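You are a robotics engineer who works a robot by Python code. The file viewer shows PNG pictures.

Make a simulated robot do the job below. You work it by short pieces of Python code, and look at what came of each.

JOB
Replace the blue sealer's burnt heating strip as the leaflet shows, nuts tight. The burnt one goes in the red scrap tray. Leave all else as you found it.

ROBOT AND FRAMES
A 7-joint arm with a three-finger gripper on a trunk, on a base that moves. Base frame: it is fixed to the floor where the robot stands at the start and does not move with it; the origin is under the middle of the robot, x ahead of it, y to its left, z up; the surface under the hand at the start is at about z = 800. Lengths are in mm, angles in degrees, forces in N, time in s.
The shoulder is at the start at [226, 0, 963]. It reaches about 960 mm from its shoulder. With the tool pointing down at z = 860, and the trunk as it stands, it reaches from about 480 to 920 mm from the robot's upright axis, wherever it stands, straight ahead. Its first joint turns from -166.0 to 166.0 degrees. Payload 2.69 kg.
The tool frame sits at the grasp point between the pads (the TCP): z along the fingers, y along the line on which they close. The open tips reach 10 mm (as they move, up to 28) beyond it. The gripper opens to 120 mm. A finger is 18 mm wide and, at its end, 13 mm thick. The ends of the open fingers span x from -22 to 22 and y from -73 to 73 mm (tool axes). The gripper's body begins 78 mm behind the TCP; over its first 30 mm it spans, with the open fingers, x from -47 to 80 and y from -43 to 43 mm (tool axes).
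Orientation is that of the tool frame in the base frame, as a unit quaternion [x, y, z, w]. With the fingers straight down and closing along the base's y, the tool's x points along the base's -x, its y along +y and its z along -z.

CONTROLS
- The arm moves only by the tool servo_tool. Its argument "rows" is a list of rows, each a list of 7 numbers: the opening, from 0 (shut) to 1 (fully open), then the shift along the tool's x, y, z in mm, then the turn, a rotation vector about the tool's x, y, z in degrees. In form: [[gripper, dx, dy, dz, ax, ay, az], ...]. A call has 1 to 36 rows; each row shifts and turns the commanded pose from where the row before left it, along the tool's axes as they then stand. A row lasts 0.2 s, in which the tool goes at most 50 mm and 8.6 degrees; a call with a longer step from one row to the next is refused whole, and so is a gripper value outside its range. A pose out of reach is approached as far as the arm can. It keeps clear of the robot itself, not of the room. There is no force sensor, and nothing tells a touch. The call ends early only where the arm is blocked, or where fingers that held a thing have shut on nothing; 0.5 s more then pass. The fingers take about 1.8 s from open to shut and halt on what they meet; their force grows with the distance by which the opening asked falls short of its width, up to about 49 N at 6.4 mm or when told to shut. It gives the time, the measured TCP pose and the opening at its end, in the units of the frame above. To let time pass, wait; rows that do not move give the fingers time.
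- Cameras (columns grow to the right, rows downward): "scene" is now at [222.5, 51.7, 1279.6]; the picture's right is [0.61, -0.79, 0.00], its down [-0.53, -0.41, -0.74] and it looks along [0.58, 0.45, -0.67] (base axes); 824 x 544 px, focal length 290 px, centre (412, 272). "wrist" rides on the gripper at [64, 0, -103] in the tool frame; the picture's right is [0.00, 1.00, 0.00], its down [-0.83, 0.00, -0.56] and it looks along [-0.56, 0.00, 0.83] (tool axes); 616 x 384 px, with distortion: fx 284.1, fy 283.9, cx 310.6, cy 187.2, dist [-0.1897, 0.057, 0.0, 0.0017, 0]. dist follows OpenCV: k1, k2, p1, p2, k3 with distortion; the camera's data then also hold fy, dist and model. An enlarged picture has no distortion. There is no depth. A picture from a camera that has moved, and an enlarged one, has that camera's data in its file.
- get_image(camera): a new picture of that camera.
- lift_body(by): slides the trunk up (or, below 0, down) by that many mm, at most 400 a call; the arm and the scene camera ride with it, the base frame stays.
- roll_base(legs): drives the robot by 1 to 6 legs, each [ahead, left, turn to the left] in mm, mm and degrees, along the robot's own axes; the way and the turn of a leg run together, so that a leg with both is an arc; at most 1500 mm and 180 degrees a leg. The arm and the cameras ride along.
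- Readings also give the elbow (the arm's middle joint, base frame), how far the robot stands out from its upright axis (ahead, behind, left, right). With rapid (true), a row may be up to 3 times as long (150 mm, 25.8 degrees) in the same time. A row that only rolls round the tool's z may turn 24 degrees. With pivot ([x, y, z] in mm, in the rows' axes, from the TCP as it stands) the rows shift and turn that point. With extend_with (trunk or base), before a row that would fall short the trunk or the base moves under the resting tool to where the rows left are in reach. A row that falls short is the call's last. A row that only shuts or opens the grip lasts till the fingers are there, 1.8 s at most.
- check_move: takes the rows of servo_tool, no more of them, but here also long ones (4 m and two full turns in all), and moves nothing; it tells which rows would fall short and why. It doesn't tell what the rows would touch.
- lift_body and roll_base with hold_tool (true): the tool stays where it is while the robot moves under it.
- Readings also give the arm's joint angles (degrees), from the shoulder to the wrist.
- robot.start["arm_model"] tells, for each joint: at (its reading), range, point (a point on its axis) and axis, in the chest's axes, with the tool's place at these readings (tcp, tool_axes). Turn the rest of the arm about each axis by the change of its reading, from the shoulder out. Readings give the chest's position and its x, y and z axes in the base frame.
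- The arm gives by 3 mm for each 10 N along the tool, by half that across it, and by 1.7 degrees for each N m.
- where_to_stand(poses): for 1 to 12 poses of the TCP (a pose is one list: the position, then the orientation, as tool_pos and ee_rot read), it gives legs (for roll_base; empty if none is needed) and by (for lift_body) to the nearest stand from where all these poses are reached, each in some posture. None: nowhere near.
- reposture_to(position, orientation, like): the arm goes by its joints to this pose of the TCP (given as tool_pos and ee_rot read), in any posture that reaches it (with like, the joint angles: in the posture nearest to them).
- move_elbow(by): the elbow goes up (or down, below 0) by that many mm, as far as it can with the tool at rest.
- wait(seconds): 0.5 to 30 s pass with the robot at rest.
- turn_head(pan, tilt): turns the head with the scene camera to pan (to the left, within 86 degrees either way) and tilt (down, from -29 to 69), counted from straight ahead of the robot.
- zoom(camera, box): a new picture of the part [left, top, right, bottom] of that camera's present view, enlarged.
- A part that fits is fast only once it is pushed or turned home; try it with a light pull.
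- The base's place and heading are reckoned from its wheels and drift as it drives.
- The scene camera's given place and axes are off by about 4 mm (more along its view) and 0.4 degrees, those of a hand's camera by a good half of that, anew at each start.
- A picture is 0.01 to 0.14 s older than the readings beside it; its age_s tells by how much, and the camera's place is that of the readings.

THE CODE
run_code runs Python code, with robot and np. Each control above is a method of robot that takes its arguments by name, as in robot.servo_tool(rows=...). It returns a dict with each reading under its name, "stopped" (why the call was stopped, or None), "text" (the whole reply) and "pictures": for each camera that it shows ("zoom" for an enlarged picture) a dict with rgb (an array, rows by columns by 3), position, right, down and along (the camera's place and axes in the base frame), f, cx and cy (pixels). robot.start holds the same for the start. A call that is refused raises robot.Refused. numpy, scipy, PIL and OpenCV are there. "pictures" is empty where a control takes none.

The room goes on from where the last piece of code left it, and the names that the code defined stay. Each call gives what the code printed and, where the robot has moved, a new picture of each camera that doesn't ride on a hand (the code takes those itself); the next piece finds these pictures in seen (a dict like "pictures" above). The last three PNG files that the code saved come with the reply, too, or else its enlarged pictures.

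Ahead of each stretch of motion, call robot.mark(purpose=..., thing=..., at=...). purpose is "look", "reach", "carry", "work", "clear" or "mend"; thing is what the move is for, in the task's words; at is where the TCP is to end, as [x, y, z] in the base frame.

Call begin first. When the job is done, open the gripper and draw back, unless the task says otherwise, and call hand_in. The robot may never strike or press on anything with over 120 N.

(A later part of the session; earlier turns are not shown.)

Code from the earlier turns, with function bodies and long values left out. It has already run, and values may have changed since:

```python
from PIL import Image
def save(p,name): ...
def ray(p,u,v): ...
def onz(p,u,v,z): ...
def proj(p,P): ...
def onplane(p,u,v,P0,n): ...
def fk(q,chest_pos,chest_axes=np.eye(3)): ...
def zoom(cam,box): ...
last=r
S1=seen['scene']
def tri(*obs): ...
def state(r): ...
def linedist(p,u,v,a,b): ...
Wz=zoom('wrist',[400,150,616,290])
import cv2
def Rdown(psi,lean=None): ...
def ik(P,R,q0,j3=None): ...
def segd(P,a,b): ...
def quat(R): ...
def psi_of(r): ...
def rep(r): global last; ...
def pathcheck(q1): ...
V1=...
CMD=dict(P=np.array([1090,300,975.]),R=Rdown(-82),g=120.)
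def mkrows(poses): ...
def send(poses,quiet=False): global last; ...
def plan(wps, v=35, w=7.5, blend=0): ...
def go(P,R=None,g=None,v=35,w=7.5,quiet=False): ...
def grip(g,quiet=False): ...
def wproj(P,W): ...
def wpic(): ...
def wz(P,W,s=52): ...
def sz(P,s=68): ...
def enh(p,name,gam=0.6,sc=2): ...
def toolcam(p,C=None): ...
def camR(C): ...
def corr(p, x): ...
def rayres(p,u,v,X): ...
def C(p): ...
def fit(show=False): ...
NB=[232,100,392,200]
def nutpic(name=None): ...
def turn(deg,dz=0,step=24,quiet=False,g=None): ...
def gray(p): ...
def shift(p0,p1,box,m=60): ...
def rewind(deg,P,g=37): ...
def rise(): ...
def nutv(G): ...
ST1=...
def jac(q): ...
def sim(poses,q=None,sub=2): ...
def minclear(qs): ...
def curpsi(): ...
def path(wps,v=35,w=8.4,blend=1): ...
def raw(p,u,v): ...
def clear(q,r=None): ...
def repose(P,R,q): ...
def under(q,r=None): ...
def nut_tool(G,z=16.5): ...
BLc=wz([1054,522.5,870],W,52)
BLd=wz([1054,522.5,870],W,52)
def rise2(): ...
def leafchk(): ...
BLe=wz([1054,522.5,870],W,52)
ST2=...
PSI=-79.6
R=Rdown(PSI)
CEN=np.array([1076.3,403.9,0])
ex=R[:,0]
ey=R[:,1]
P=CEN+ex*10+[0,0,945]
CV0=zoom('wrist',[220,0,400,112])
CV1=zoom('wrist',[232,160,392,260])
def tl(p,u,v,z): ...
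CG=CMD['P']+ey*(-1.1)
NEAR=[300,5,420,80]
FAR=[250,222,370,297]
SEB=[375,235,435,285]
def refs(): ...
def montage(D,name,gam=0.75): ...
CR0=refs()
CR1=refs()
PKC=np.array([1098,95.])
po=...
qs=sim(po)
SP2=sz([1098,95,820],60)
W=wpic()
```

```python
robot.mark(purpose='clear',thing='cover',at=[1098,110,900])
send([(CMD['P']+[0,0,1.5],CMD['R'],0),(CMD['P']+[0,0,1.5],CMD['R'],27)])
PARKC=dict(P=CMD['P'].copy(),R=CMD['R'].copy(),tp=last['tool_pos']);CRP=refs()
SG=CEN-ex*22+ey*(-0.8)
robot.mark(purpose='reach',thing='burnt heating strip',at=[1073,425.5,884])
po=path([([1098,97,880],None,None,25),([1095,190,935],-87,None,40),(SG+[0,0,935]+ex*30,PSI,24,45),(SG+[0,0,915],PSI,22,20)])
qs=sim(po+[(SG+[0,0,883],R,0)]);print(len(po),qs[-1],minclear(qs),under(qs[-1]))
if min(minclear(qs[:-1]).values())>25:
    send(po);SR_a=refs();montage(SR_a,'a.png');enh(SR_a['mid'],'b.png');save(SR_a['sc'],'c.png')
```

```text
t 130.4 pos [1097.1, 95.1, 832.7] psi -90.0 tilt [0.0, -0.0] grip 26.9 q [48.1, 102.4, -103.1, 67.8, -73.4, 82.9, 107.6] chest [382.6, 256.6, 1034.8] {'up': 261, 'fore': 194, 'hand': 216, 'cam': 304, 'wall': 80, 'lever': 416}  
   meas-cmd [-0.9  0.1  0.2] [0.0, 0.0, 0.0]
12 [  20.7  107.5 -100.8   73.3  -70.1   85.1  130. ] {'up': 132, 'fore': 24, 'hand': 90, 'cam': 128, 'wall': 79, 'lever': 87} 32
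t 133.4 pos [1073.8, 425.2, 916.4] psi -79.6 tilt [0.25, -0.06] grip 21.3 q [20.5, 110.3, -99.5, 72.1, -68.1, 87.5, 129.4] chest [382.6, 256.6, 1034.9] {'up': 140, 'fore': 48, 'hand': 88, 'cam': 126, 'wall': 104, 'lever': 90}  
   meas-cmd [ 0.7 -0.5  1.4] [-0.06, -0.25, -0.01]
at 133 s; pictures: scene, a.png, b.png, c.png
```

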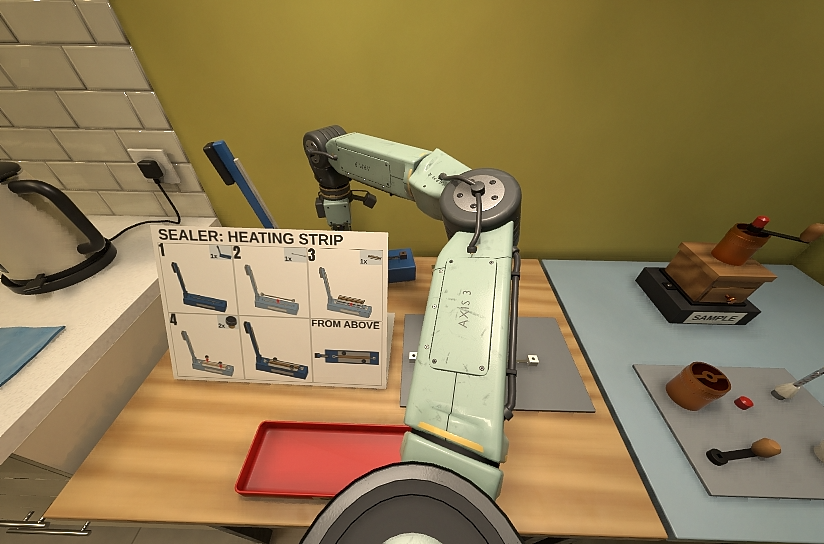

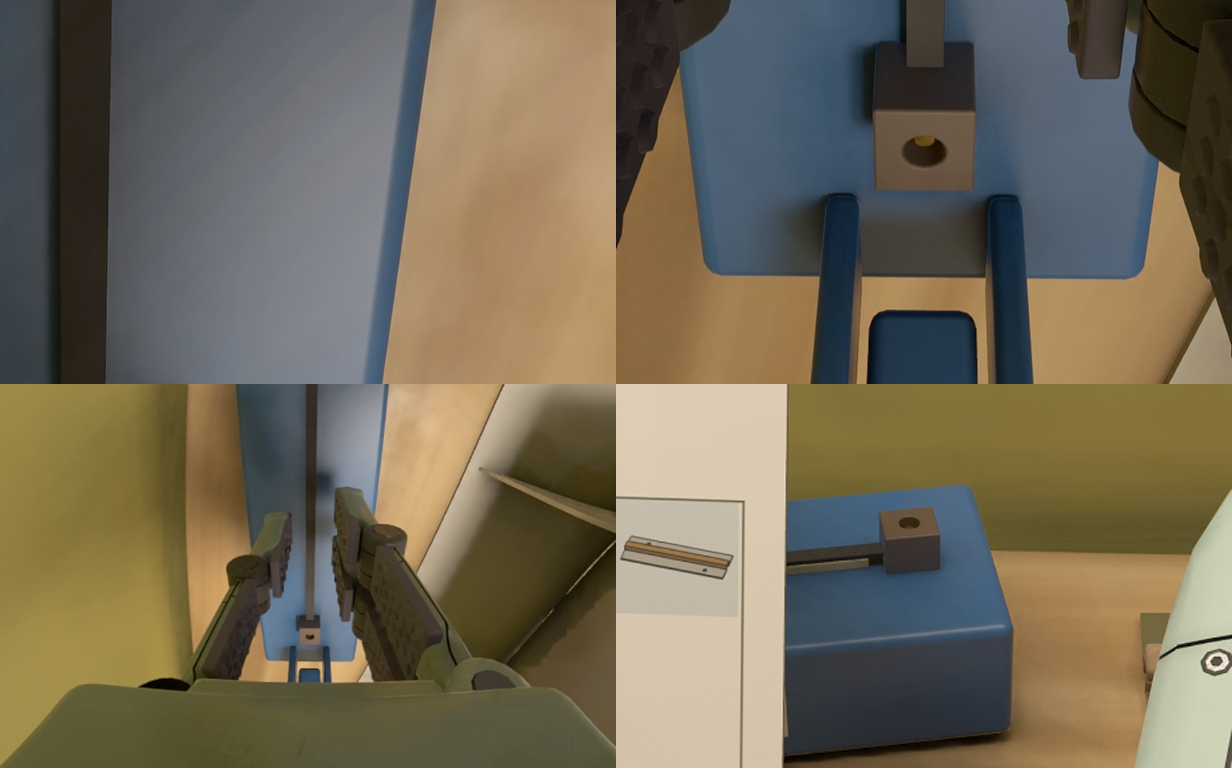

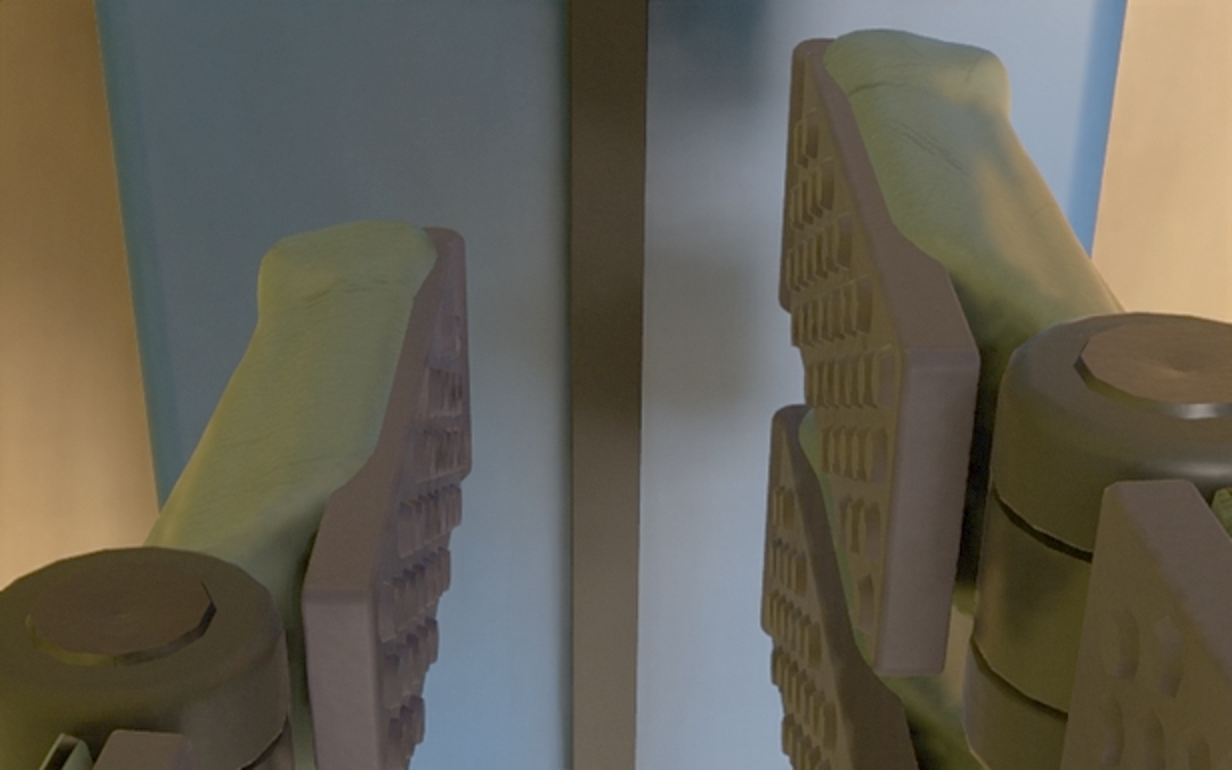

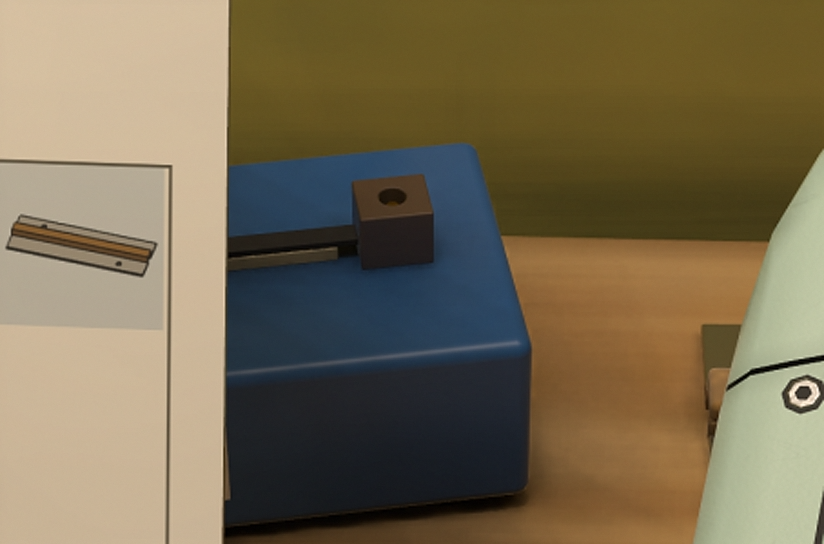

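```python
with np.printoptions(precision=2):
    print(tl(SR_a['near'],85.5,10,55),tl(SR_a['mid'],607/2,400/2,55),tl(SR_a['far'],925.5-616,60,55),tl(SR_a['far'],924-616,151,45.5))
dy=tl(SR_a['mid'],607/2,400/2,55)[1]
SG=CMD['P']+ey*(dy-0.1);SG[2]=884.7
send(path([(SG+[0,0,8],None,17,15),(SG,None,16,8)]))
SR_b=refs();montage(SR_b,'a.png');enh(SR_b['mid'],'b.png');print(SR_b['W']['position'])
```

```text
[68.08 -0.51 55.  ] [-16.82  -0.71  55.  ] [-89.01  -0.86  55.  ] [-99.59  -1.    45.5 ]
t 134.4 pos [1073.9, 425.5, 884.8] psi -79.6 tilt [0.26, -0.22] grip 15.7 q [20.6, 108.1, -101.1, 73.3, -69.6, 85.0, 130.1] chest [382.6, 256.6, 1034.9] {'up': 133, 'fore': 27, 'hand': 90, 'cam': 132, 'wall': 104, 'lever': 87}  
   meas-cmd [-0.  -0.3  0.1] [-0.22, -0.26, -0.01]
[1084.1  363.2  989.3]
at 134 s; pictures: scene, a.png, b.png
```

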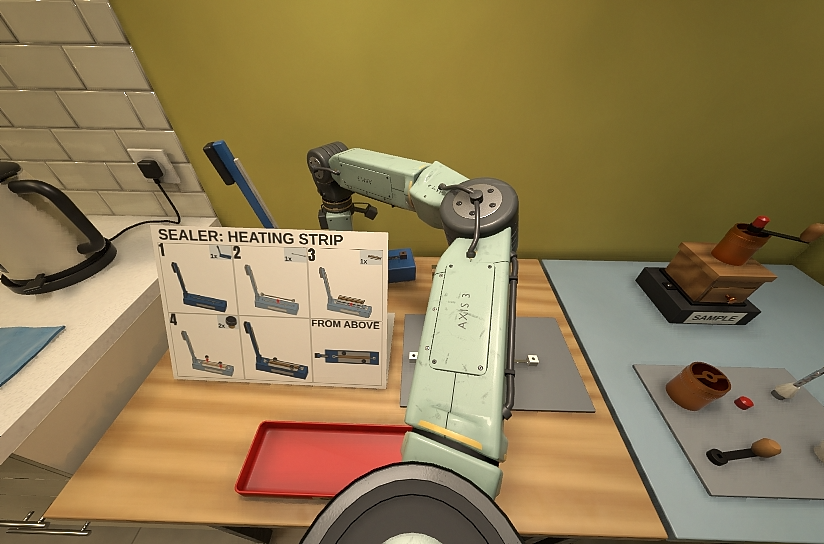

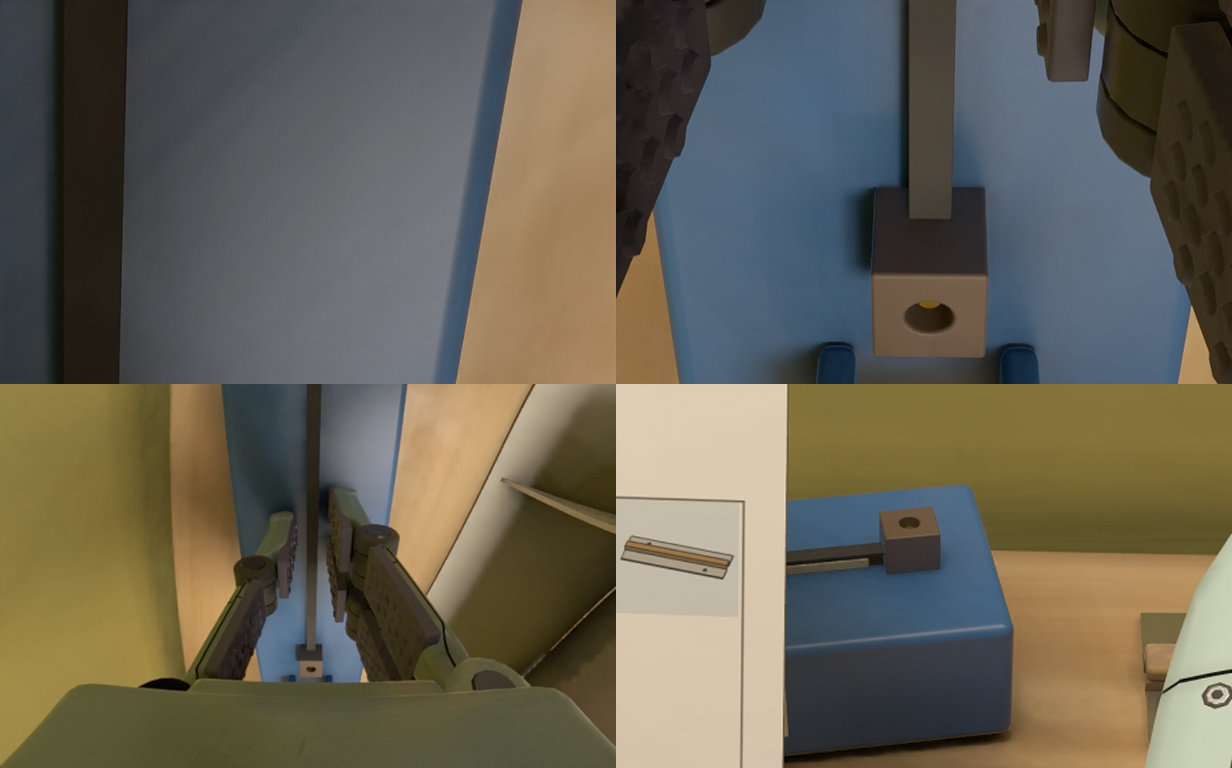

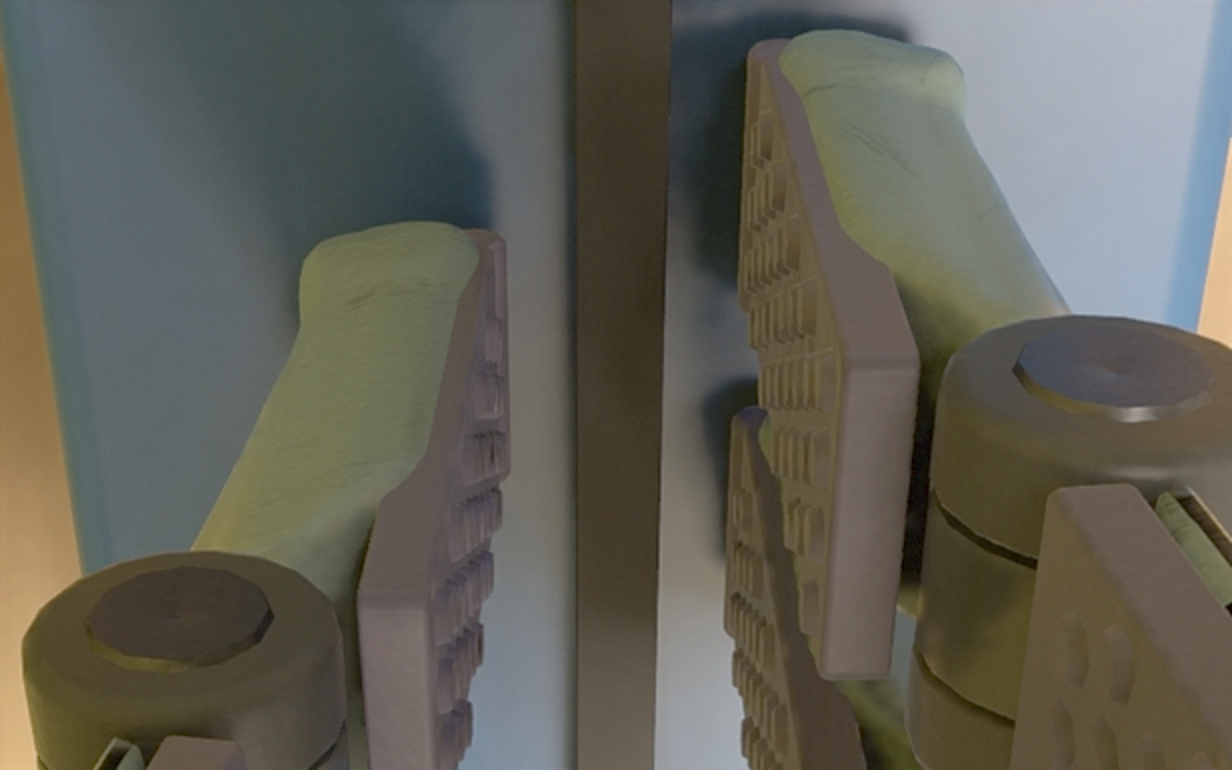

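```python
Fa,Fb2=SR_a['far'],SR_b['far']
print('junction front',tri((C(BLd),181,168),(C(BLe),187,172),(C(Fa),944-616,67),(C(Fb2),951.5-616,218),(C(BLc),446,206)))
print('block top front-right corner',tri((C(BLd),209,129),(C(BLe),225,143),(C(Fa),975-616,110),(C(Fb2),987-616,274),(C(BLc),394,273)))
print('block bottom front-right corner',tri((C(BLd),166,106),(C(BLe),181,111),(C(Fa),974-616,42),(C(Fb2),985-616,187)))
for z in (21,23,25,27): print(z,tl(Fb2,930-616,218,z),tl(Fb2,930-616,274,z-10),tl(Fb2,930-616,187,z+6))
def edges(p,v,u0,u1):
    g_=p['rgb'][v-15:v+15,u0:u1,2].astype(float).mean(0);d=np.diff(g_);o=[]
    for s in (-1,1):
        i=np.argmax(s*d);w=(s*d[i-1:i+2]).clip(0);o.append(u0+0.5+(w@np.arange(i-1,i+2))/w.sum())
    return o
for D in (SR_a,SR_b):
    e=edges(D['mid'],200,275,345);print(e,e[1]-e[0],D['mid']['f'])
```

```text
junction front (array([1053.5,  515.1,  860.1]), [1.5, 1.1, 1.6, 0.7, 0.7])
block top front-right corner (array([1048.6,  514.9,  869.2]), [1.5, 1.1, 1.7, 0.7, 0.7])
block bottom front-right corner (array([1048.7,  515.5,  852.6]), [1.3, 1.1, 1.2, 1.1])
21 [-86.4  -0.   21. ] [-85.6   0.   11. ] [-87.  -0.  27.]
23 [-88.8  -0.   23. ] [-88.2   0.   13. ] [-89.2  -0.   29. ]
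25 [-91.2  -0.   25. ] [-90.7   0.   15. ] [-91.5  -0.   31. ]
27 [-93.5  -0.   27. ] [-93.3   0.   17. ] [-93.8  -0.   33. ]
[np.float64(284.1906906906907), np.float64(320.26773296244784)] 36.077042271757136 1057.4
[np.float64(283.55867346938777), np.float64(330.9327573253193)] 47.37408385593153 1057.4
at 134 s; pictures: none, as the robot has not moved
```

```python
SG[2]=883.5
send([(SG,R,12.5),(SG,R,1.5)])
SR0=refs();montage(SR0,'a.png')
robot.mark(purpose='carry',thing='burnt heating strip',at=[655,377,838])
go(SG+[0,0,5],v=3)
SR1=refs();montage(SR1,'b.png');enh(SR1['mid'],'c.png')
```

```text
t 135.5 pos [1073.7, 425.2, 884.7] psi -79.7 tilt [0.01, -0.16] grip 6.2 q [20.5, 108.0, -101.2, 73.1, -69.5, 85.1, 129.9] chest [382.5, 256.6, 1034.9] {'up': 132, 'fore': 26, 'hand': 90, 'cam': 133, 'wall': 104, 'lever': 87}  
   meas-cmd [-0.2 -0.6  1.2] [-0.16, -0.01, -0.1]
t 136.2 pos [1073.8, 427.2, 888.1] psi -79.7 tilt [-0.07, -0.09] grip 6.2 q [20.4, 108.2, -101.0, 72.9, -69.3, 85.4, 129.8] chest [382.6, 256.6, 1034.8] {'up': 132, 'fore': 28, 'hand': 90, 'cam': 132, 'wall': 104, 'lever': 87}  
   meas-cmd [-0.1  1.4 -0.4] [-0.09, 0.07, -0.1]
at 136 s; pictures: scene, a.png, b.png, c.png
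```

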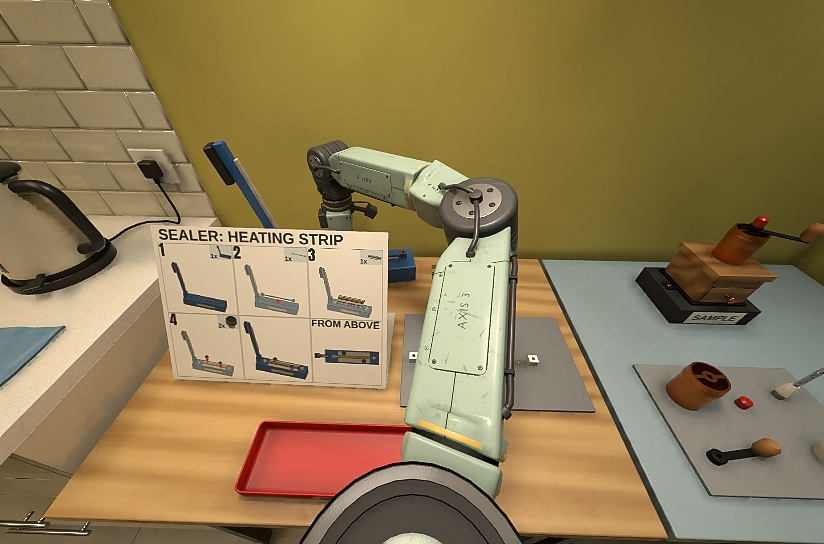

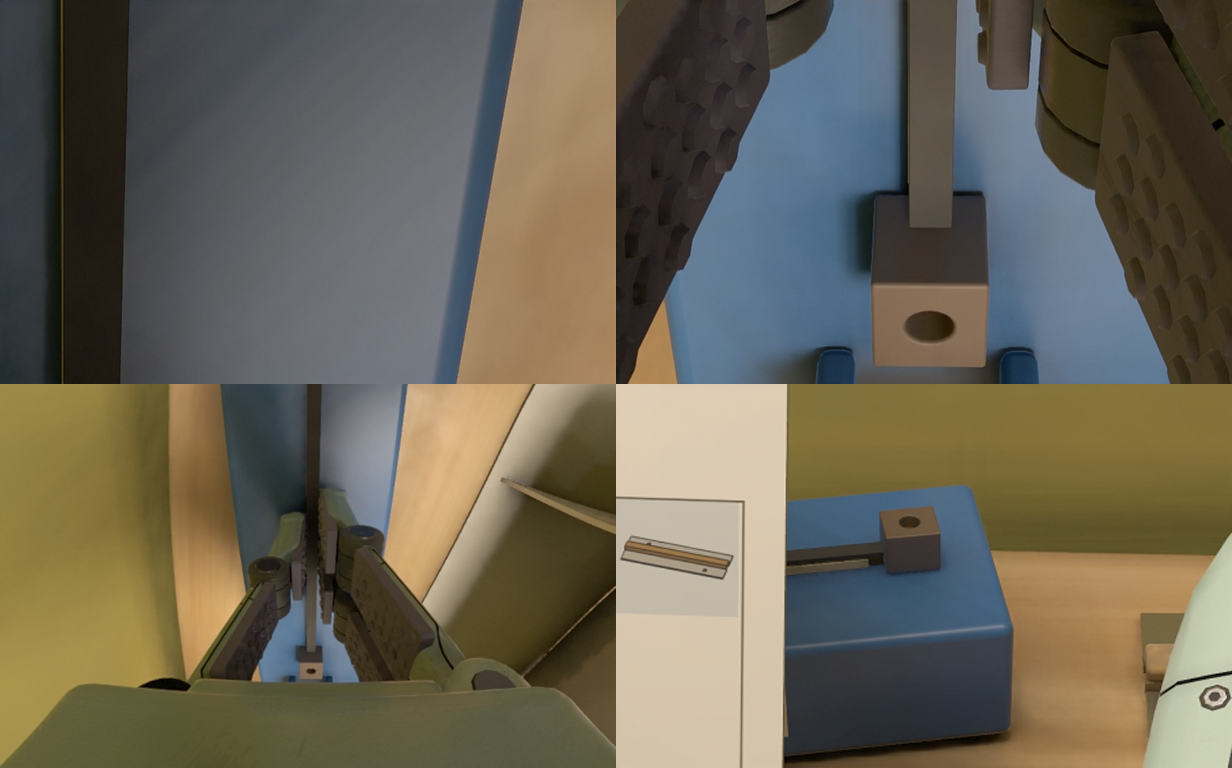

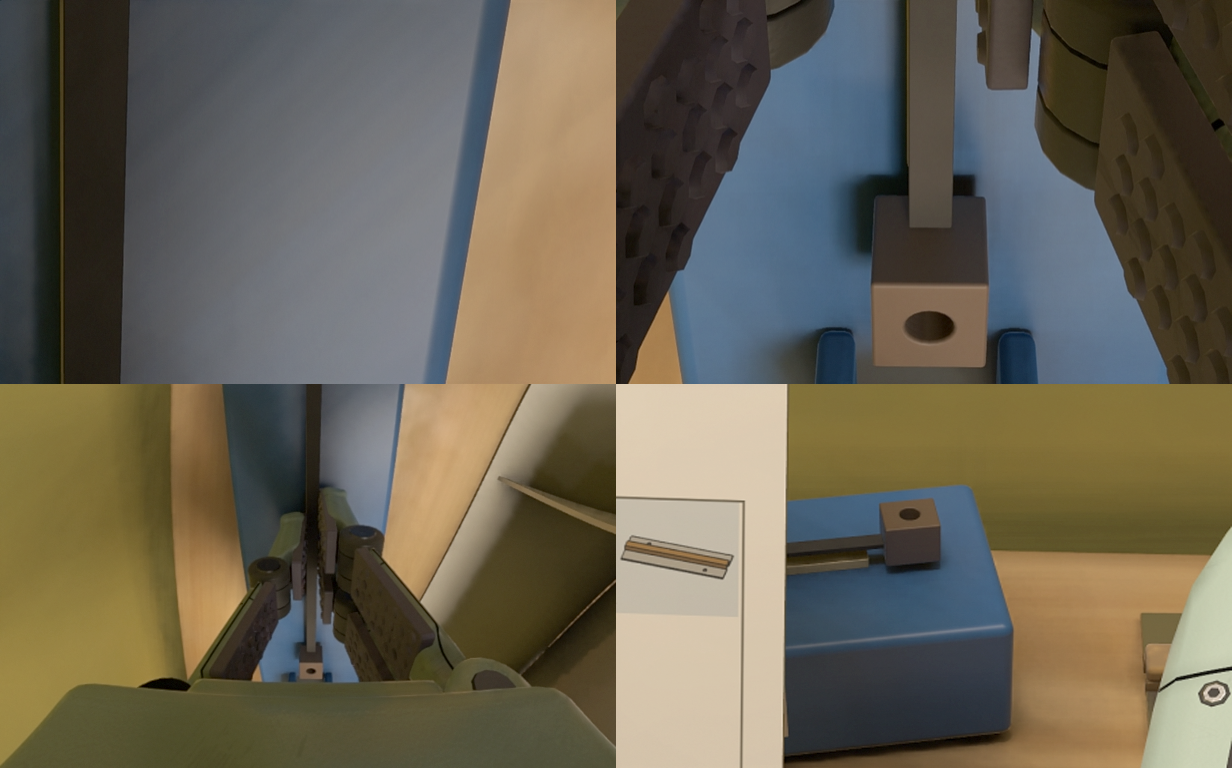

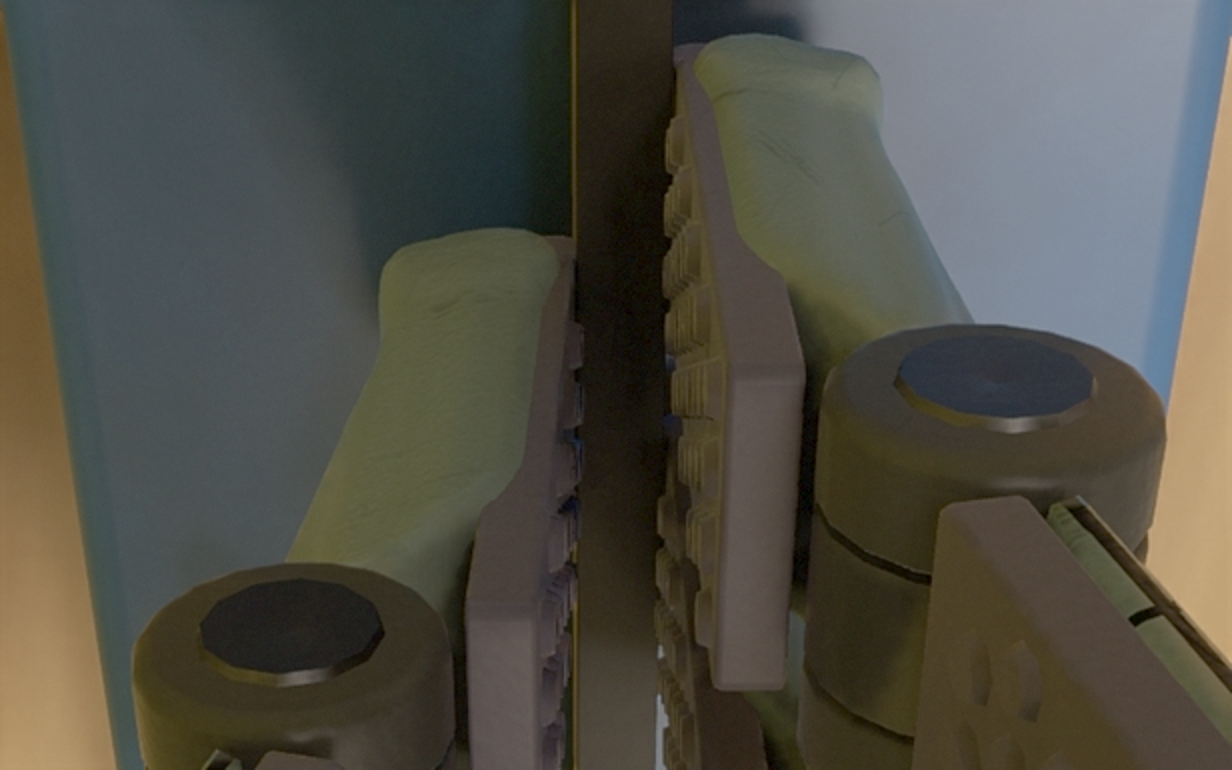

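```python
go(SG+[0,0,30],v=9)
SR2=refs();montage(SR2,'a.png');save(SR2['sc'],'b.png')
print('tray',[onz(S1,u,v,825) for u,v in [(262,422),(450,428),(235,491)]])
TRAY=np.array([648,378,0.])
Rt=Rdown(-91.5,[0,22,0]);print(Rt[:,2])
wps=[(SG+[0,0,60],R,None,20),([1075,190,950],Rdown(-88),None,45),([1020,130,950],Rdown(-90),None,45),([830,130,950],Rdown(-91.5),None,45),([745,200,945],Rdown(-91.5,[0,12,0]),None,45),([700,350,920],Rdown(-91.5,[0,18,0]),None,40),(TRAY+[5,0,875],Rt,None,30)]
po=plan(wps,blend=1);qs=sim(po+[(TRAY+[0,0,838],Rt,0)])
for p_,q in zip(po+[(TRAY,)],qs):
    pts=fk(q,np.array(last['chest position']),last['chest axes'])[0];print(p_[0],q,'elbow',pts[3],min(clear(q).values()))
print(len(po),robot.check_move(rows=mkrows(po+[(TRAY+[0,0,838],Rt,1.5)]))['text'])
```

```text
t 137.2 pos [1074.8, 426.5, 913.7] psi -79.7 tilt [0.01, -0.16] grip 6.2 q [20.3, 110.0, -99.8, 71.6, -68.0, 87.6, 129.0] chest [382.6, 256.6, 1034.8] {'up': 138, 'fore': 46, 'hand': 90, 'cam': 129, 'wall': 103, 'lever': 91}  
   meas-cmd [0.9 0.7 0.2] [-0.16, -0.01, -0.1]
tray [array([693.3, 516.7, 825. ]), array([685.8, 193.8, 825. ]), array([596.8, 518.8, 825. ])]
[-0.4  0.  -0.9]
[1073.9  425.8  928.5] [ 20.1 110.9 -99.1  70.7 -67.3  88.8 128.6] elbow [ 812.8  175.5 1158. ] 55
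[1074.  416.  940.] [ 21.3 111.8 -98.4  70.7 -66.7  89.7 127.7] elbow [ 809.2  169.8 1163.5] 64
[1074.1  386.5  944.6] [ 25.  112.4 -97.9  72.5 -66.3  89.7 127.1] elbow [ 801.3  149.2 1167.7] 73
[1074.3  347.2  945.7] [ 29.8 112.8 -97.3  74.5 -66.1  89.5 125.8] elbow [ 790.2  123.4 1170.2] 83
[1074.5  307.9  946.8] [ 34.3 113.  -96.9  75.7 -66.   89.4 124. ] elbow [ 778.4  100.3 1171.7] 95
[1074.6  268.6  947.8] [ 38.4 113.1 -96.7  76.1 -66.   89.5 121.8] elbow [ 766.3   79.7 1172.3] 99
[1074.8  229.3  948.9] [ 42.1 113.1 -96.5  75.8 -66.1  89.7 119.3] elbow [ 754.4   61.8 1172. ] 102
[1068.1  192.3  949.7] [ 46.3 113.2 -96.2  76.9 -66.   89.6 117.6] elbow [ 738.9   42.7 1173.2] 109
[1047.5  160.   950. ] [ 52.2 113.9 -95.1  81.2 -65.6  88.9 117.1] elbow [ 714.4   19.  1177.6] 130
[1017.4  137.5  950. ] [ 58.8 114.9 -93.5  87.7 -65.   87.8 118. ] elbow [ 684.1   -3.4 1184.3] 135
[982. 130. 950.] [ 65.  116.1 -91.3  95.4 -64.1  86.4 119.9] elbow [ 653.   -20.3 1192.4] 128
[944. 130. 950.] [ 71.1 117.3 -88.7 103.4 -63.1  85.  122.4] elbow [ 621.3  -32.8 1200.8] 120
[906. 130. 950.] [ 77.2 118.3 -85.8 110.8 -62.   83.8 124.4] elbow [ 588.7  -42.3 1207.7] 120
[868. 130. 950.] [ 83.4 118.9 -82.5 117.7 -61.   82.9 125.9] elbow [ 555.   -49.4 1212.7] 121
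[832.4 135.8 949.6] [ 88.9 119.2 -79.  124.2 -59.8  82.2 127.9] elbow [ 525.3  -52.7 1216.4] 118
[801.7 153.3 948.3] [ 89.6 120.3 -77.6 127.6 -56.2  83.9 130.3] elbow [ 521.2  -49.5 1222.7] 106
[773.3 176.7 946.7] [ 88.9 121.5 -76.4 130.9 -52.2  84.9 133.7] elbow [ 524.3  -44.6 1229.8] 95
[749.3 203.5 943.9] [ 86.6 122.8 -76.1 133.5 -48.1  85.1 137.5] elbow [ 536.3  -37.9 1237. ] 84
[733.8 237.5 938.8] [ 82.6 124.  -75.8 136.2 -45.5  83.  143.1] elbow [ 556.2  -29.2 1243.3] 70
[722.5 275.  932.5] [ 75.9 124.  -76.4 137.6 -43.8  81.2 150. ] elbow [ 589.3  -18.8 1242.9] 60
[711.2 312.5 926.2] [ 68.3 124.  -77.8 138.2 -42.5  79.  156.6] elbow [ 625.2   -2.7 1242.2] 62
[698.9 343.  917.8] [ 61.6 124.  -79.8 138.7 -41.7  76.5 161.9] elbow [ 655.1   15.3 1241.2] 70
[684.3 359.3 905. ] [ 57.5 124.  -82.2 140.2 -41.7  73.5 165.1] elbow [ 672.4   27.6 1240. ] 76
[668.7 368.7 890. ] [ 54.5 123.8 -84.9 142.1 -42.3  70.4 167.5] elbow [ 685.2   36.8 1237.9] 82
[653. 378. 875.] [ 51.1 123.6 -87.9 143.7 -43.1  67.2 170. ] elbow [ 699.3   47.8 1234.9] 88
[648. 378.   0.] [ 47.1 122.6 -96.  145.4 -49.3  61.8 172. ] elbow [ 717.5   58.8 1225.4] 76
25 every row is in reach
at 137 s; pictures: scene, a.png, b.png
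```

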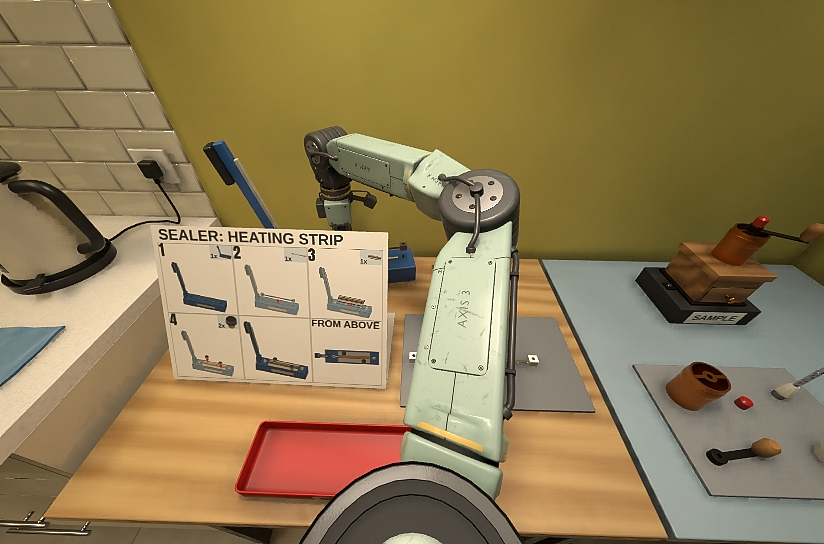

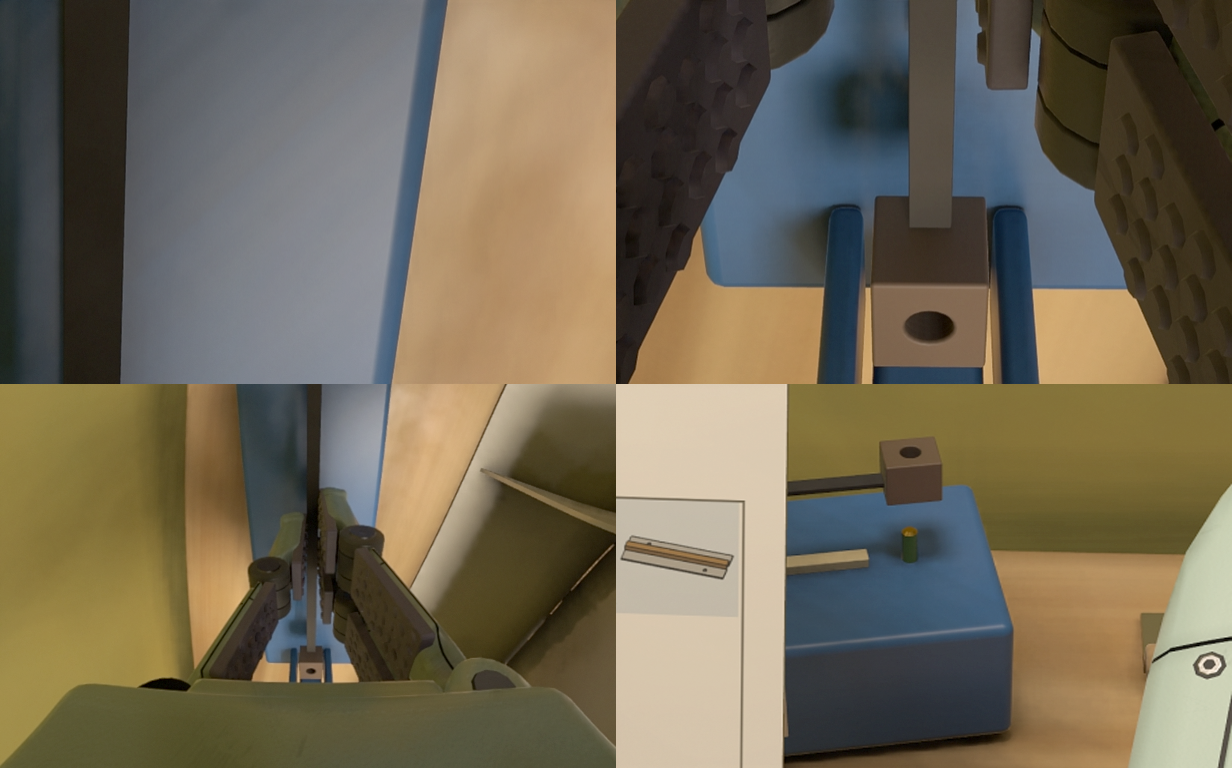

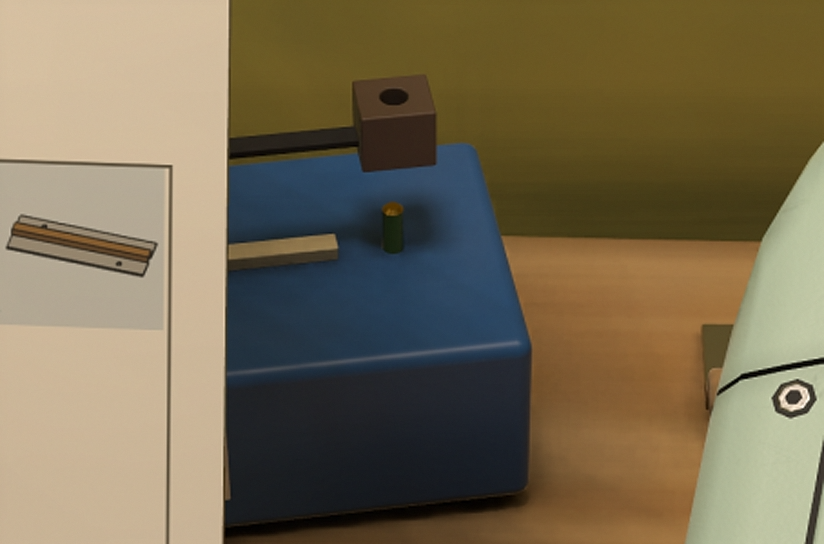

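```python
TRAY=np.array([656,378,0.]);Rt=Rdown(-87.5,[0,25,0])
wps=[(SG+[0,0,55],R,None,25),([1075,190,945],Rdown(-88),None,45),([1020,130,945],Rdown(-88),None,45),([830,130,945],Rdown(-88),None,45),([750,200,940],Rdown(-88,[0,14,0]),None,45),([700,350,915],Rdown(-87.5,[0,21,0]),None,40),(TRAY+[4,0,872],Rt,None,30)]
po=plan(wps,blend=1);qs=sim(po+[(TRAY+[0,0,840],Rt,0)]);print(qs[-1],minclear(qs))
c=robot.check_move(rows=mkrows(po+[(TRAY+[0,0,840],Rt,1.5)]))['text'];print(c)
if 'every row' in c and min(minclear(qs).values())>40:
    send(po);W=wpic();save(W,'a.png');save(zoom('scene',[220,330,500,515]),'b.png')
```

```text
[ 46.5 121.6 -97.6 142.4 -46.7  64.  164.5] {'up': 148, 'fore': 59, 'hand': 55, 'cam': 97, 'wall': 102, 'lever': 102}
every row is in reach
t 142.7 pos [658.9, 377.3, 872.4] psi -87.7 tilt [-24.38, 0.24] grip 6.2 q [50.0, 112.4, -87.1, 141.3, -47.4, 75.8, 170.7] chest [384.0, 256.2, 1033.8] {'up': 283, 'fore': 112, 'hand': 80, 'cam': 111, 'wall': 422, 'lever': 294}  
   meas-cmd [-1.1 -0.7  0.4] [0.28, 0.19, 0.01]
at 143 s; pictures: scene, a.png, b.png
```

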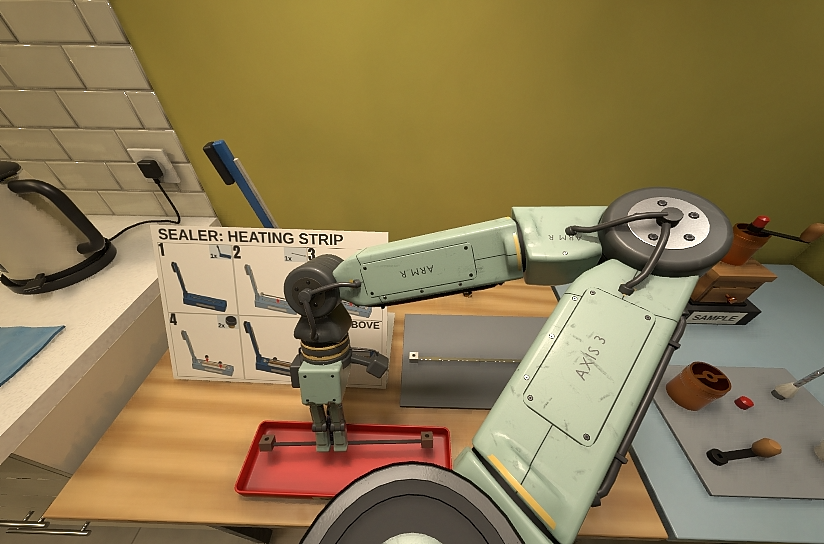

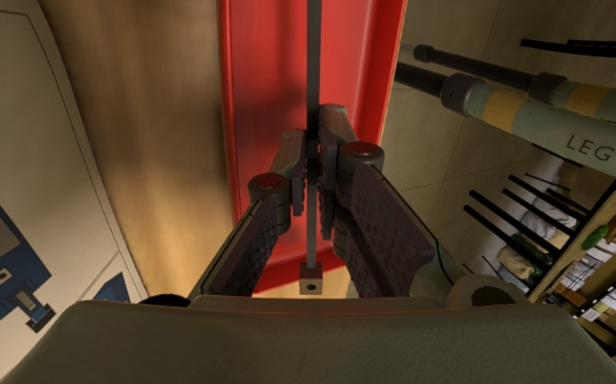

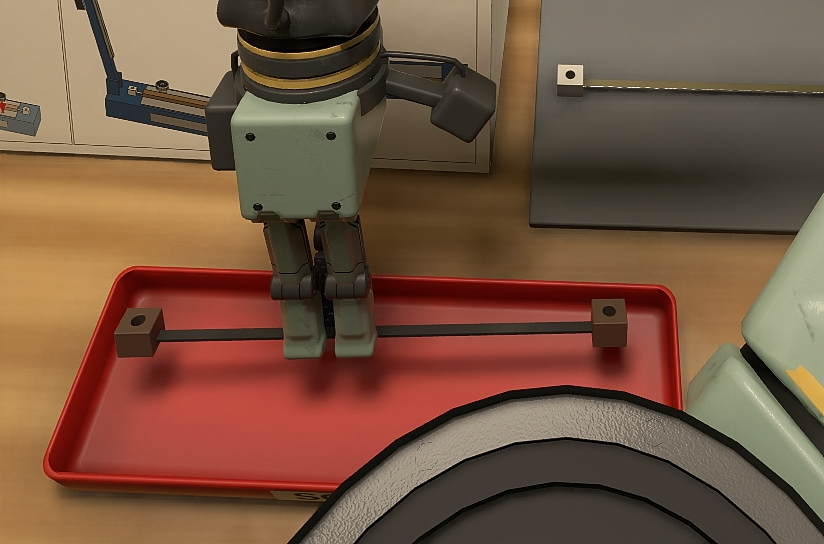

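```python
Rt=Rdown(-86.5,[0,25,0])
po=plan([(TRAY+[-2,0,838.5],Rt,None,12)]);c=robot.check_move(rows=mkrows(po))['text'];print(c,sim(po)[-1])
if 'every row' in c:
    send(po);save(zoom('scene',[220,330,500,515]),'a.png')
    robot.mark(purpose='clear',thing='burnt heating strip',at=[700,350,915])
    grip(18);save(zoom('scene',[220,330,500,515]),'b.png')
NS=zoom('scene',[395,330,465,380]);save(NS,'c.png')
print(onz(S1,413.5,355.5,820),onz(S1,533.5,358.5,820))
```

```text
every row is in reach [ 47.6 110.9 -93.4 142.9 -53.3  71.9 171.4]
t 143.6 pos [654.0, 377.4, 838.3] psi -86.7 tilt [-24.52, -0.13] grip 6.2 q [47.6, 111.1, -93.7, 142.6, -52.9, 72.0, 170.8] chest [384.2, 256.1, 1033.8] {'up': 273, 'fore': 98, 'hand': 69, 'cam': 95, 'wall': 426, 'lever': 295}  
   meas-cmd [ 0.  -0.6 -0.2] [-0.1, 0.33, 0.09]
t 144.4 pos [653.9, 377.3, 838.6] psi -86.7 tilt [-24.37, -0.13] grip 18.2 q [47.6, 111.2, -93.6, 142.6, -52.9, 72.0, 170.8] chest [384.0, 256.1, 1033.8] {'up': 273, 'fore': 99, 'hand': 69, 'cam': 96, 'wall': 427, 'lever': 295}  
   meas-cmd [-0.1 -0.7  0.1] [-0.1, 0.18, 0.09]
[827.7 256.1 820. ] [822.3   9.5 820. ]
at 144 s; pictures: scene, a.png, b.png, c.png
```

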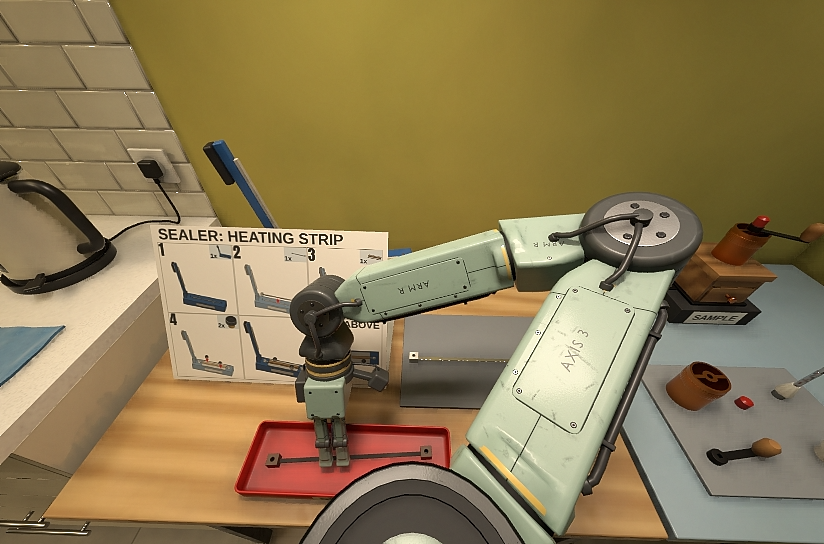

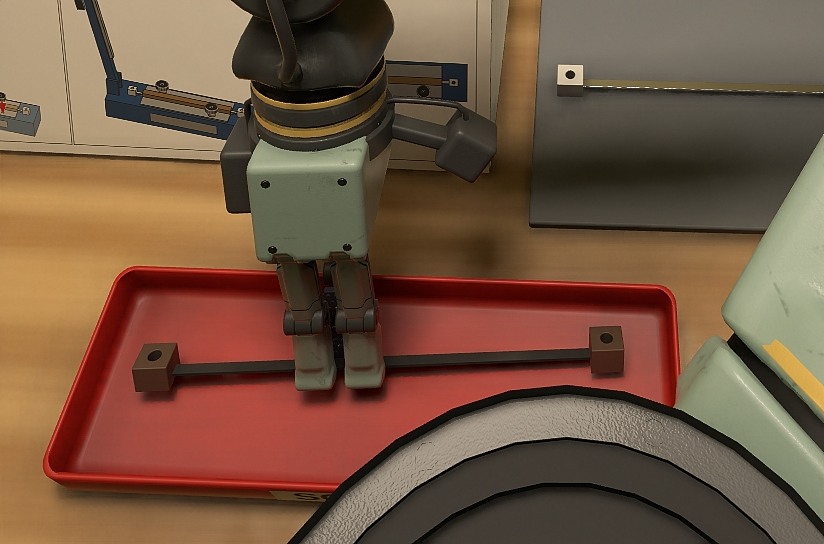

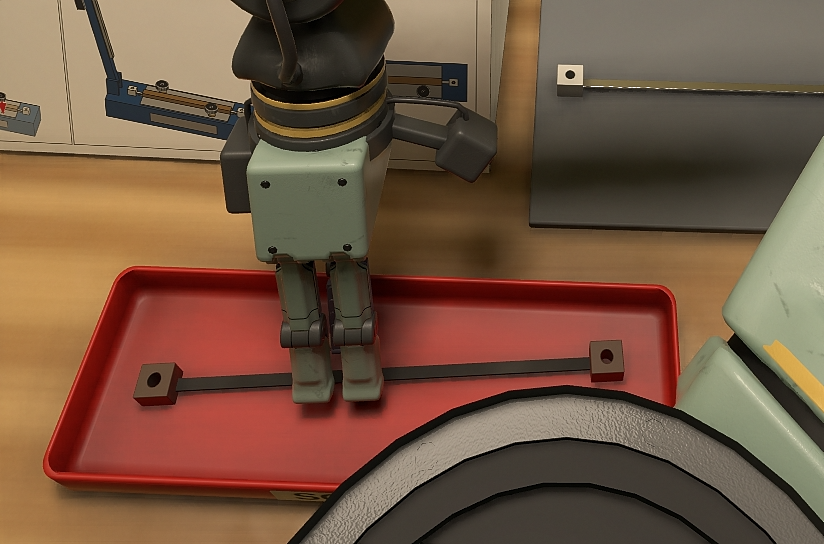

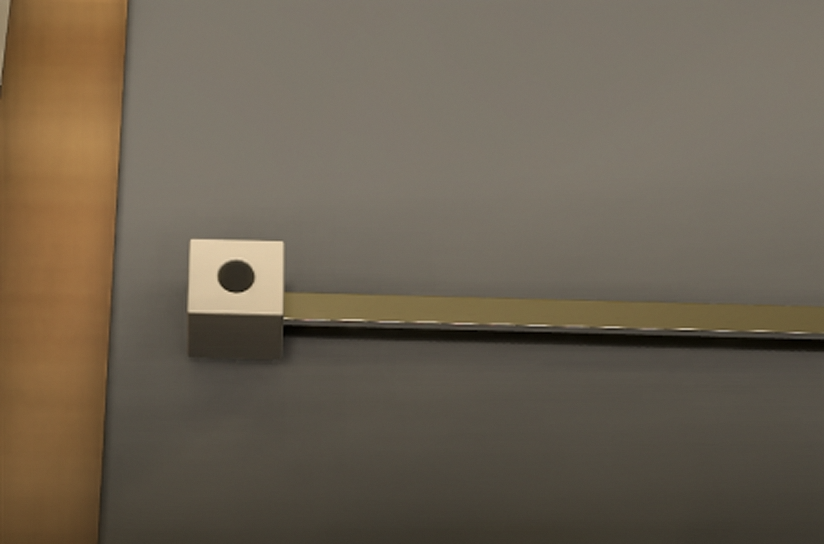

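```python
eR=onz(*raw(Wz,251,19.5),821);eL=onz(*raw(Wz,473,33),821);print(eR,eL,np.linalg.norm(eL-eR))
print(tri(raw(Wz,473,33),raw(V1[0],581,92.5)))
d=(eR-eL)/np.linalg.norm(eR-eL);psiN=np.degrees(np.arctan2(d[1],d[0]));print(psiN)
NG=(eL+eR)/2-d*22;NG[2]=882;print(NG)
robot.mark(purpose='reach',thing='new heating strip',at=[round(NG[0]),round(NG[1]),850])
wps=[(CMD['P']-CMD['R'][:,2]*50,Rdown(-86,[0,24,0]),None,25),([740,240,915],Rdown(-88,[0,13,0]),20,42),(NG+[0,0,22],Rdown(psiN),22,40),(NG,None,None,15)]
po=plan(wps,blend=1);qs=sim(po);print(qs[-1],minclear(qs));c=robot.check_move(rows=mkrows(po))['text'];print(c)
if 'every row' in c and min(minclear(qs).values())>40 and abs(psiN+91.5)<2:
    send(po);NR_a=refs();montage(NR_a,'a.png');enh(NR_a['mid'],'b.png');save(sz([825,190,830],68),'c.png')
```

```text
[816.4   8.7 821. ] [819.7 253.4 821. ] 244.7218493702212
(array([819.4, 252.3, 823.8]), [0.4, 0.4])
-90.75441804206586
[818.3 153.  882. ]
[ 85.8 105.9 -82.1 131.6 -72.9  85.2 137.2] {'up': 279, 'fore': 105, 'hand': 47, 'cam': 101, 'wall': 359, 'lever': 288}
every row is in reach
t 147.0 pos [819.2, 151.4, 881.4] psi -90.8 tilt [0.16, -0.16] grip 20.7 q [85.7, 106.0, -82.4, 131.3, -73.2, 85.2, 137.2] chest [384.2, 256.8, 1034.6] {'up': 313, 'fore': 146, 'hand': 101, 'cam': 193, 'wall': 357, 'lever': 415}  
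   meas-cmd [ 0.9 -1.6 -0.6] [-0.16, -0.16, -0.06]
at 147 s; pictures: scene, a.png, b.png, c.png
```

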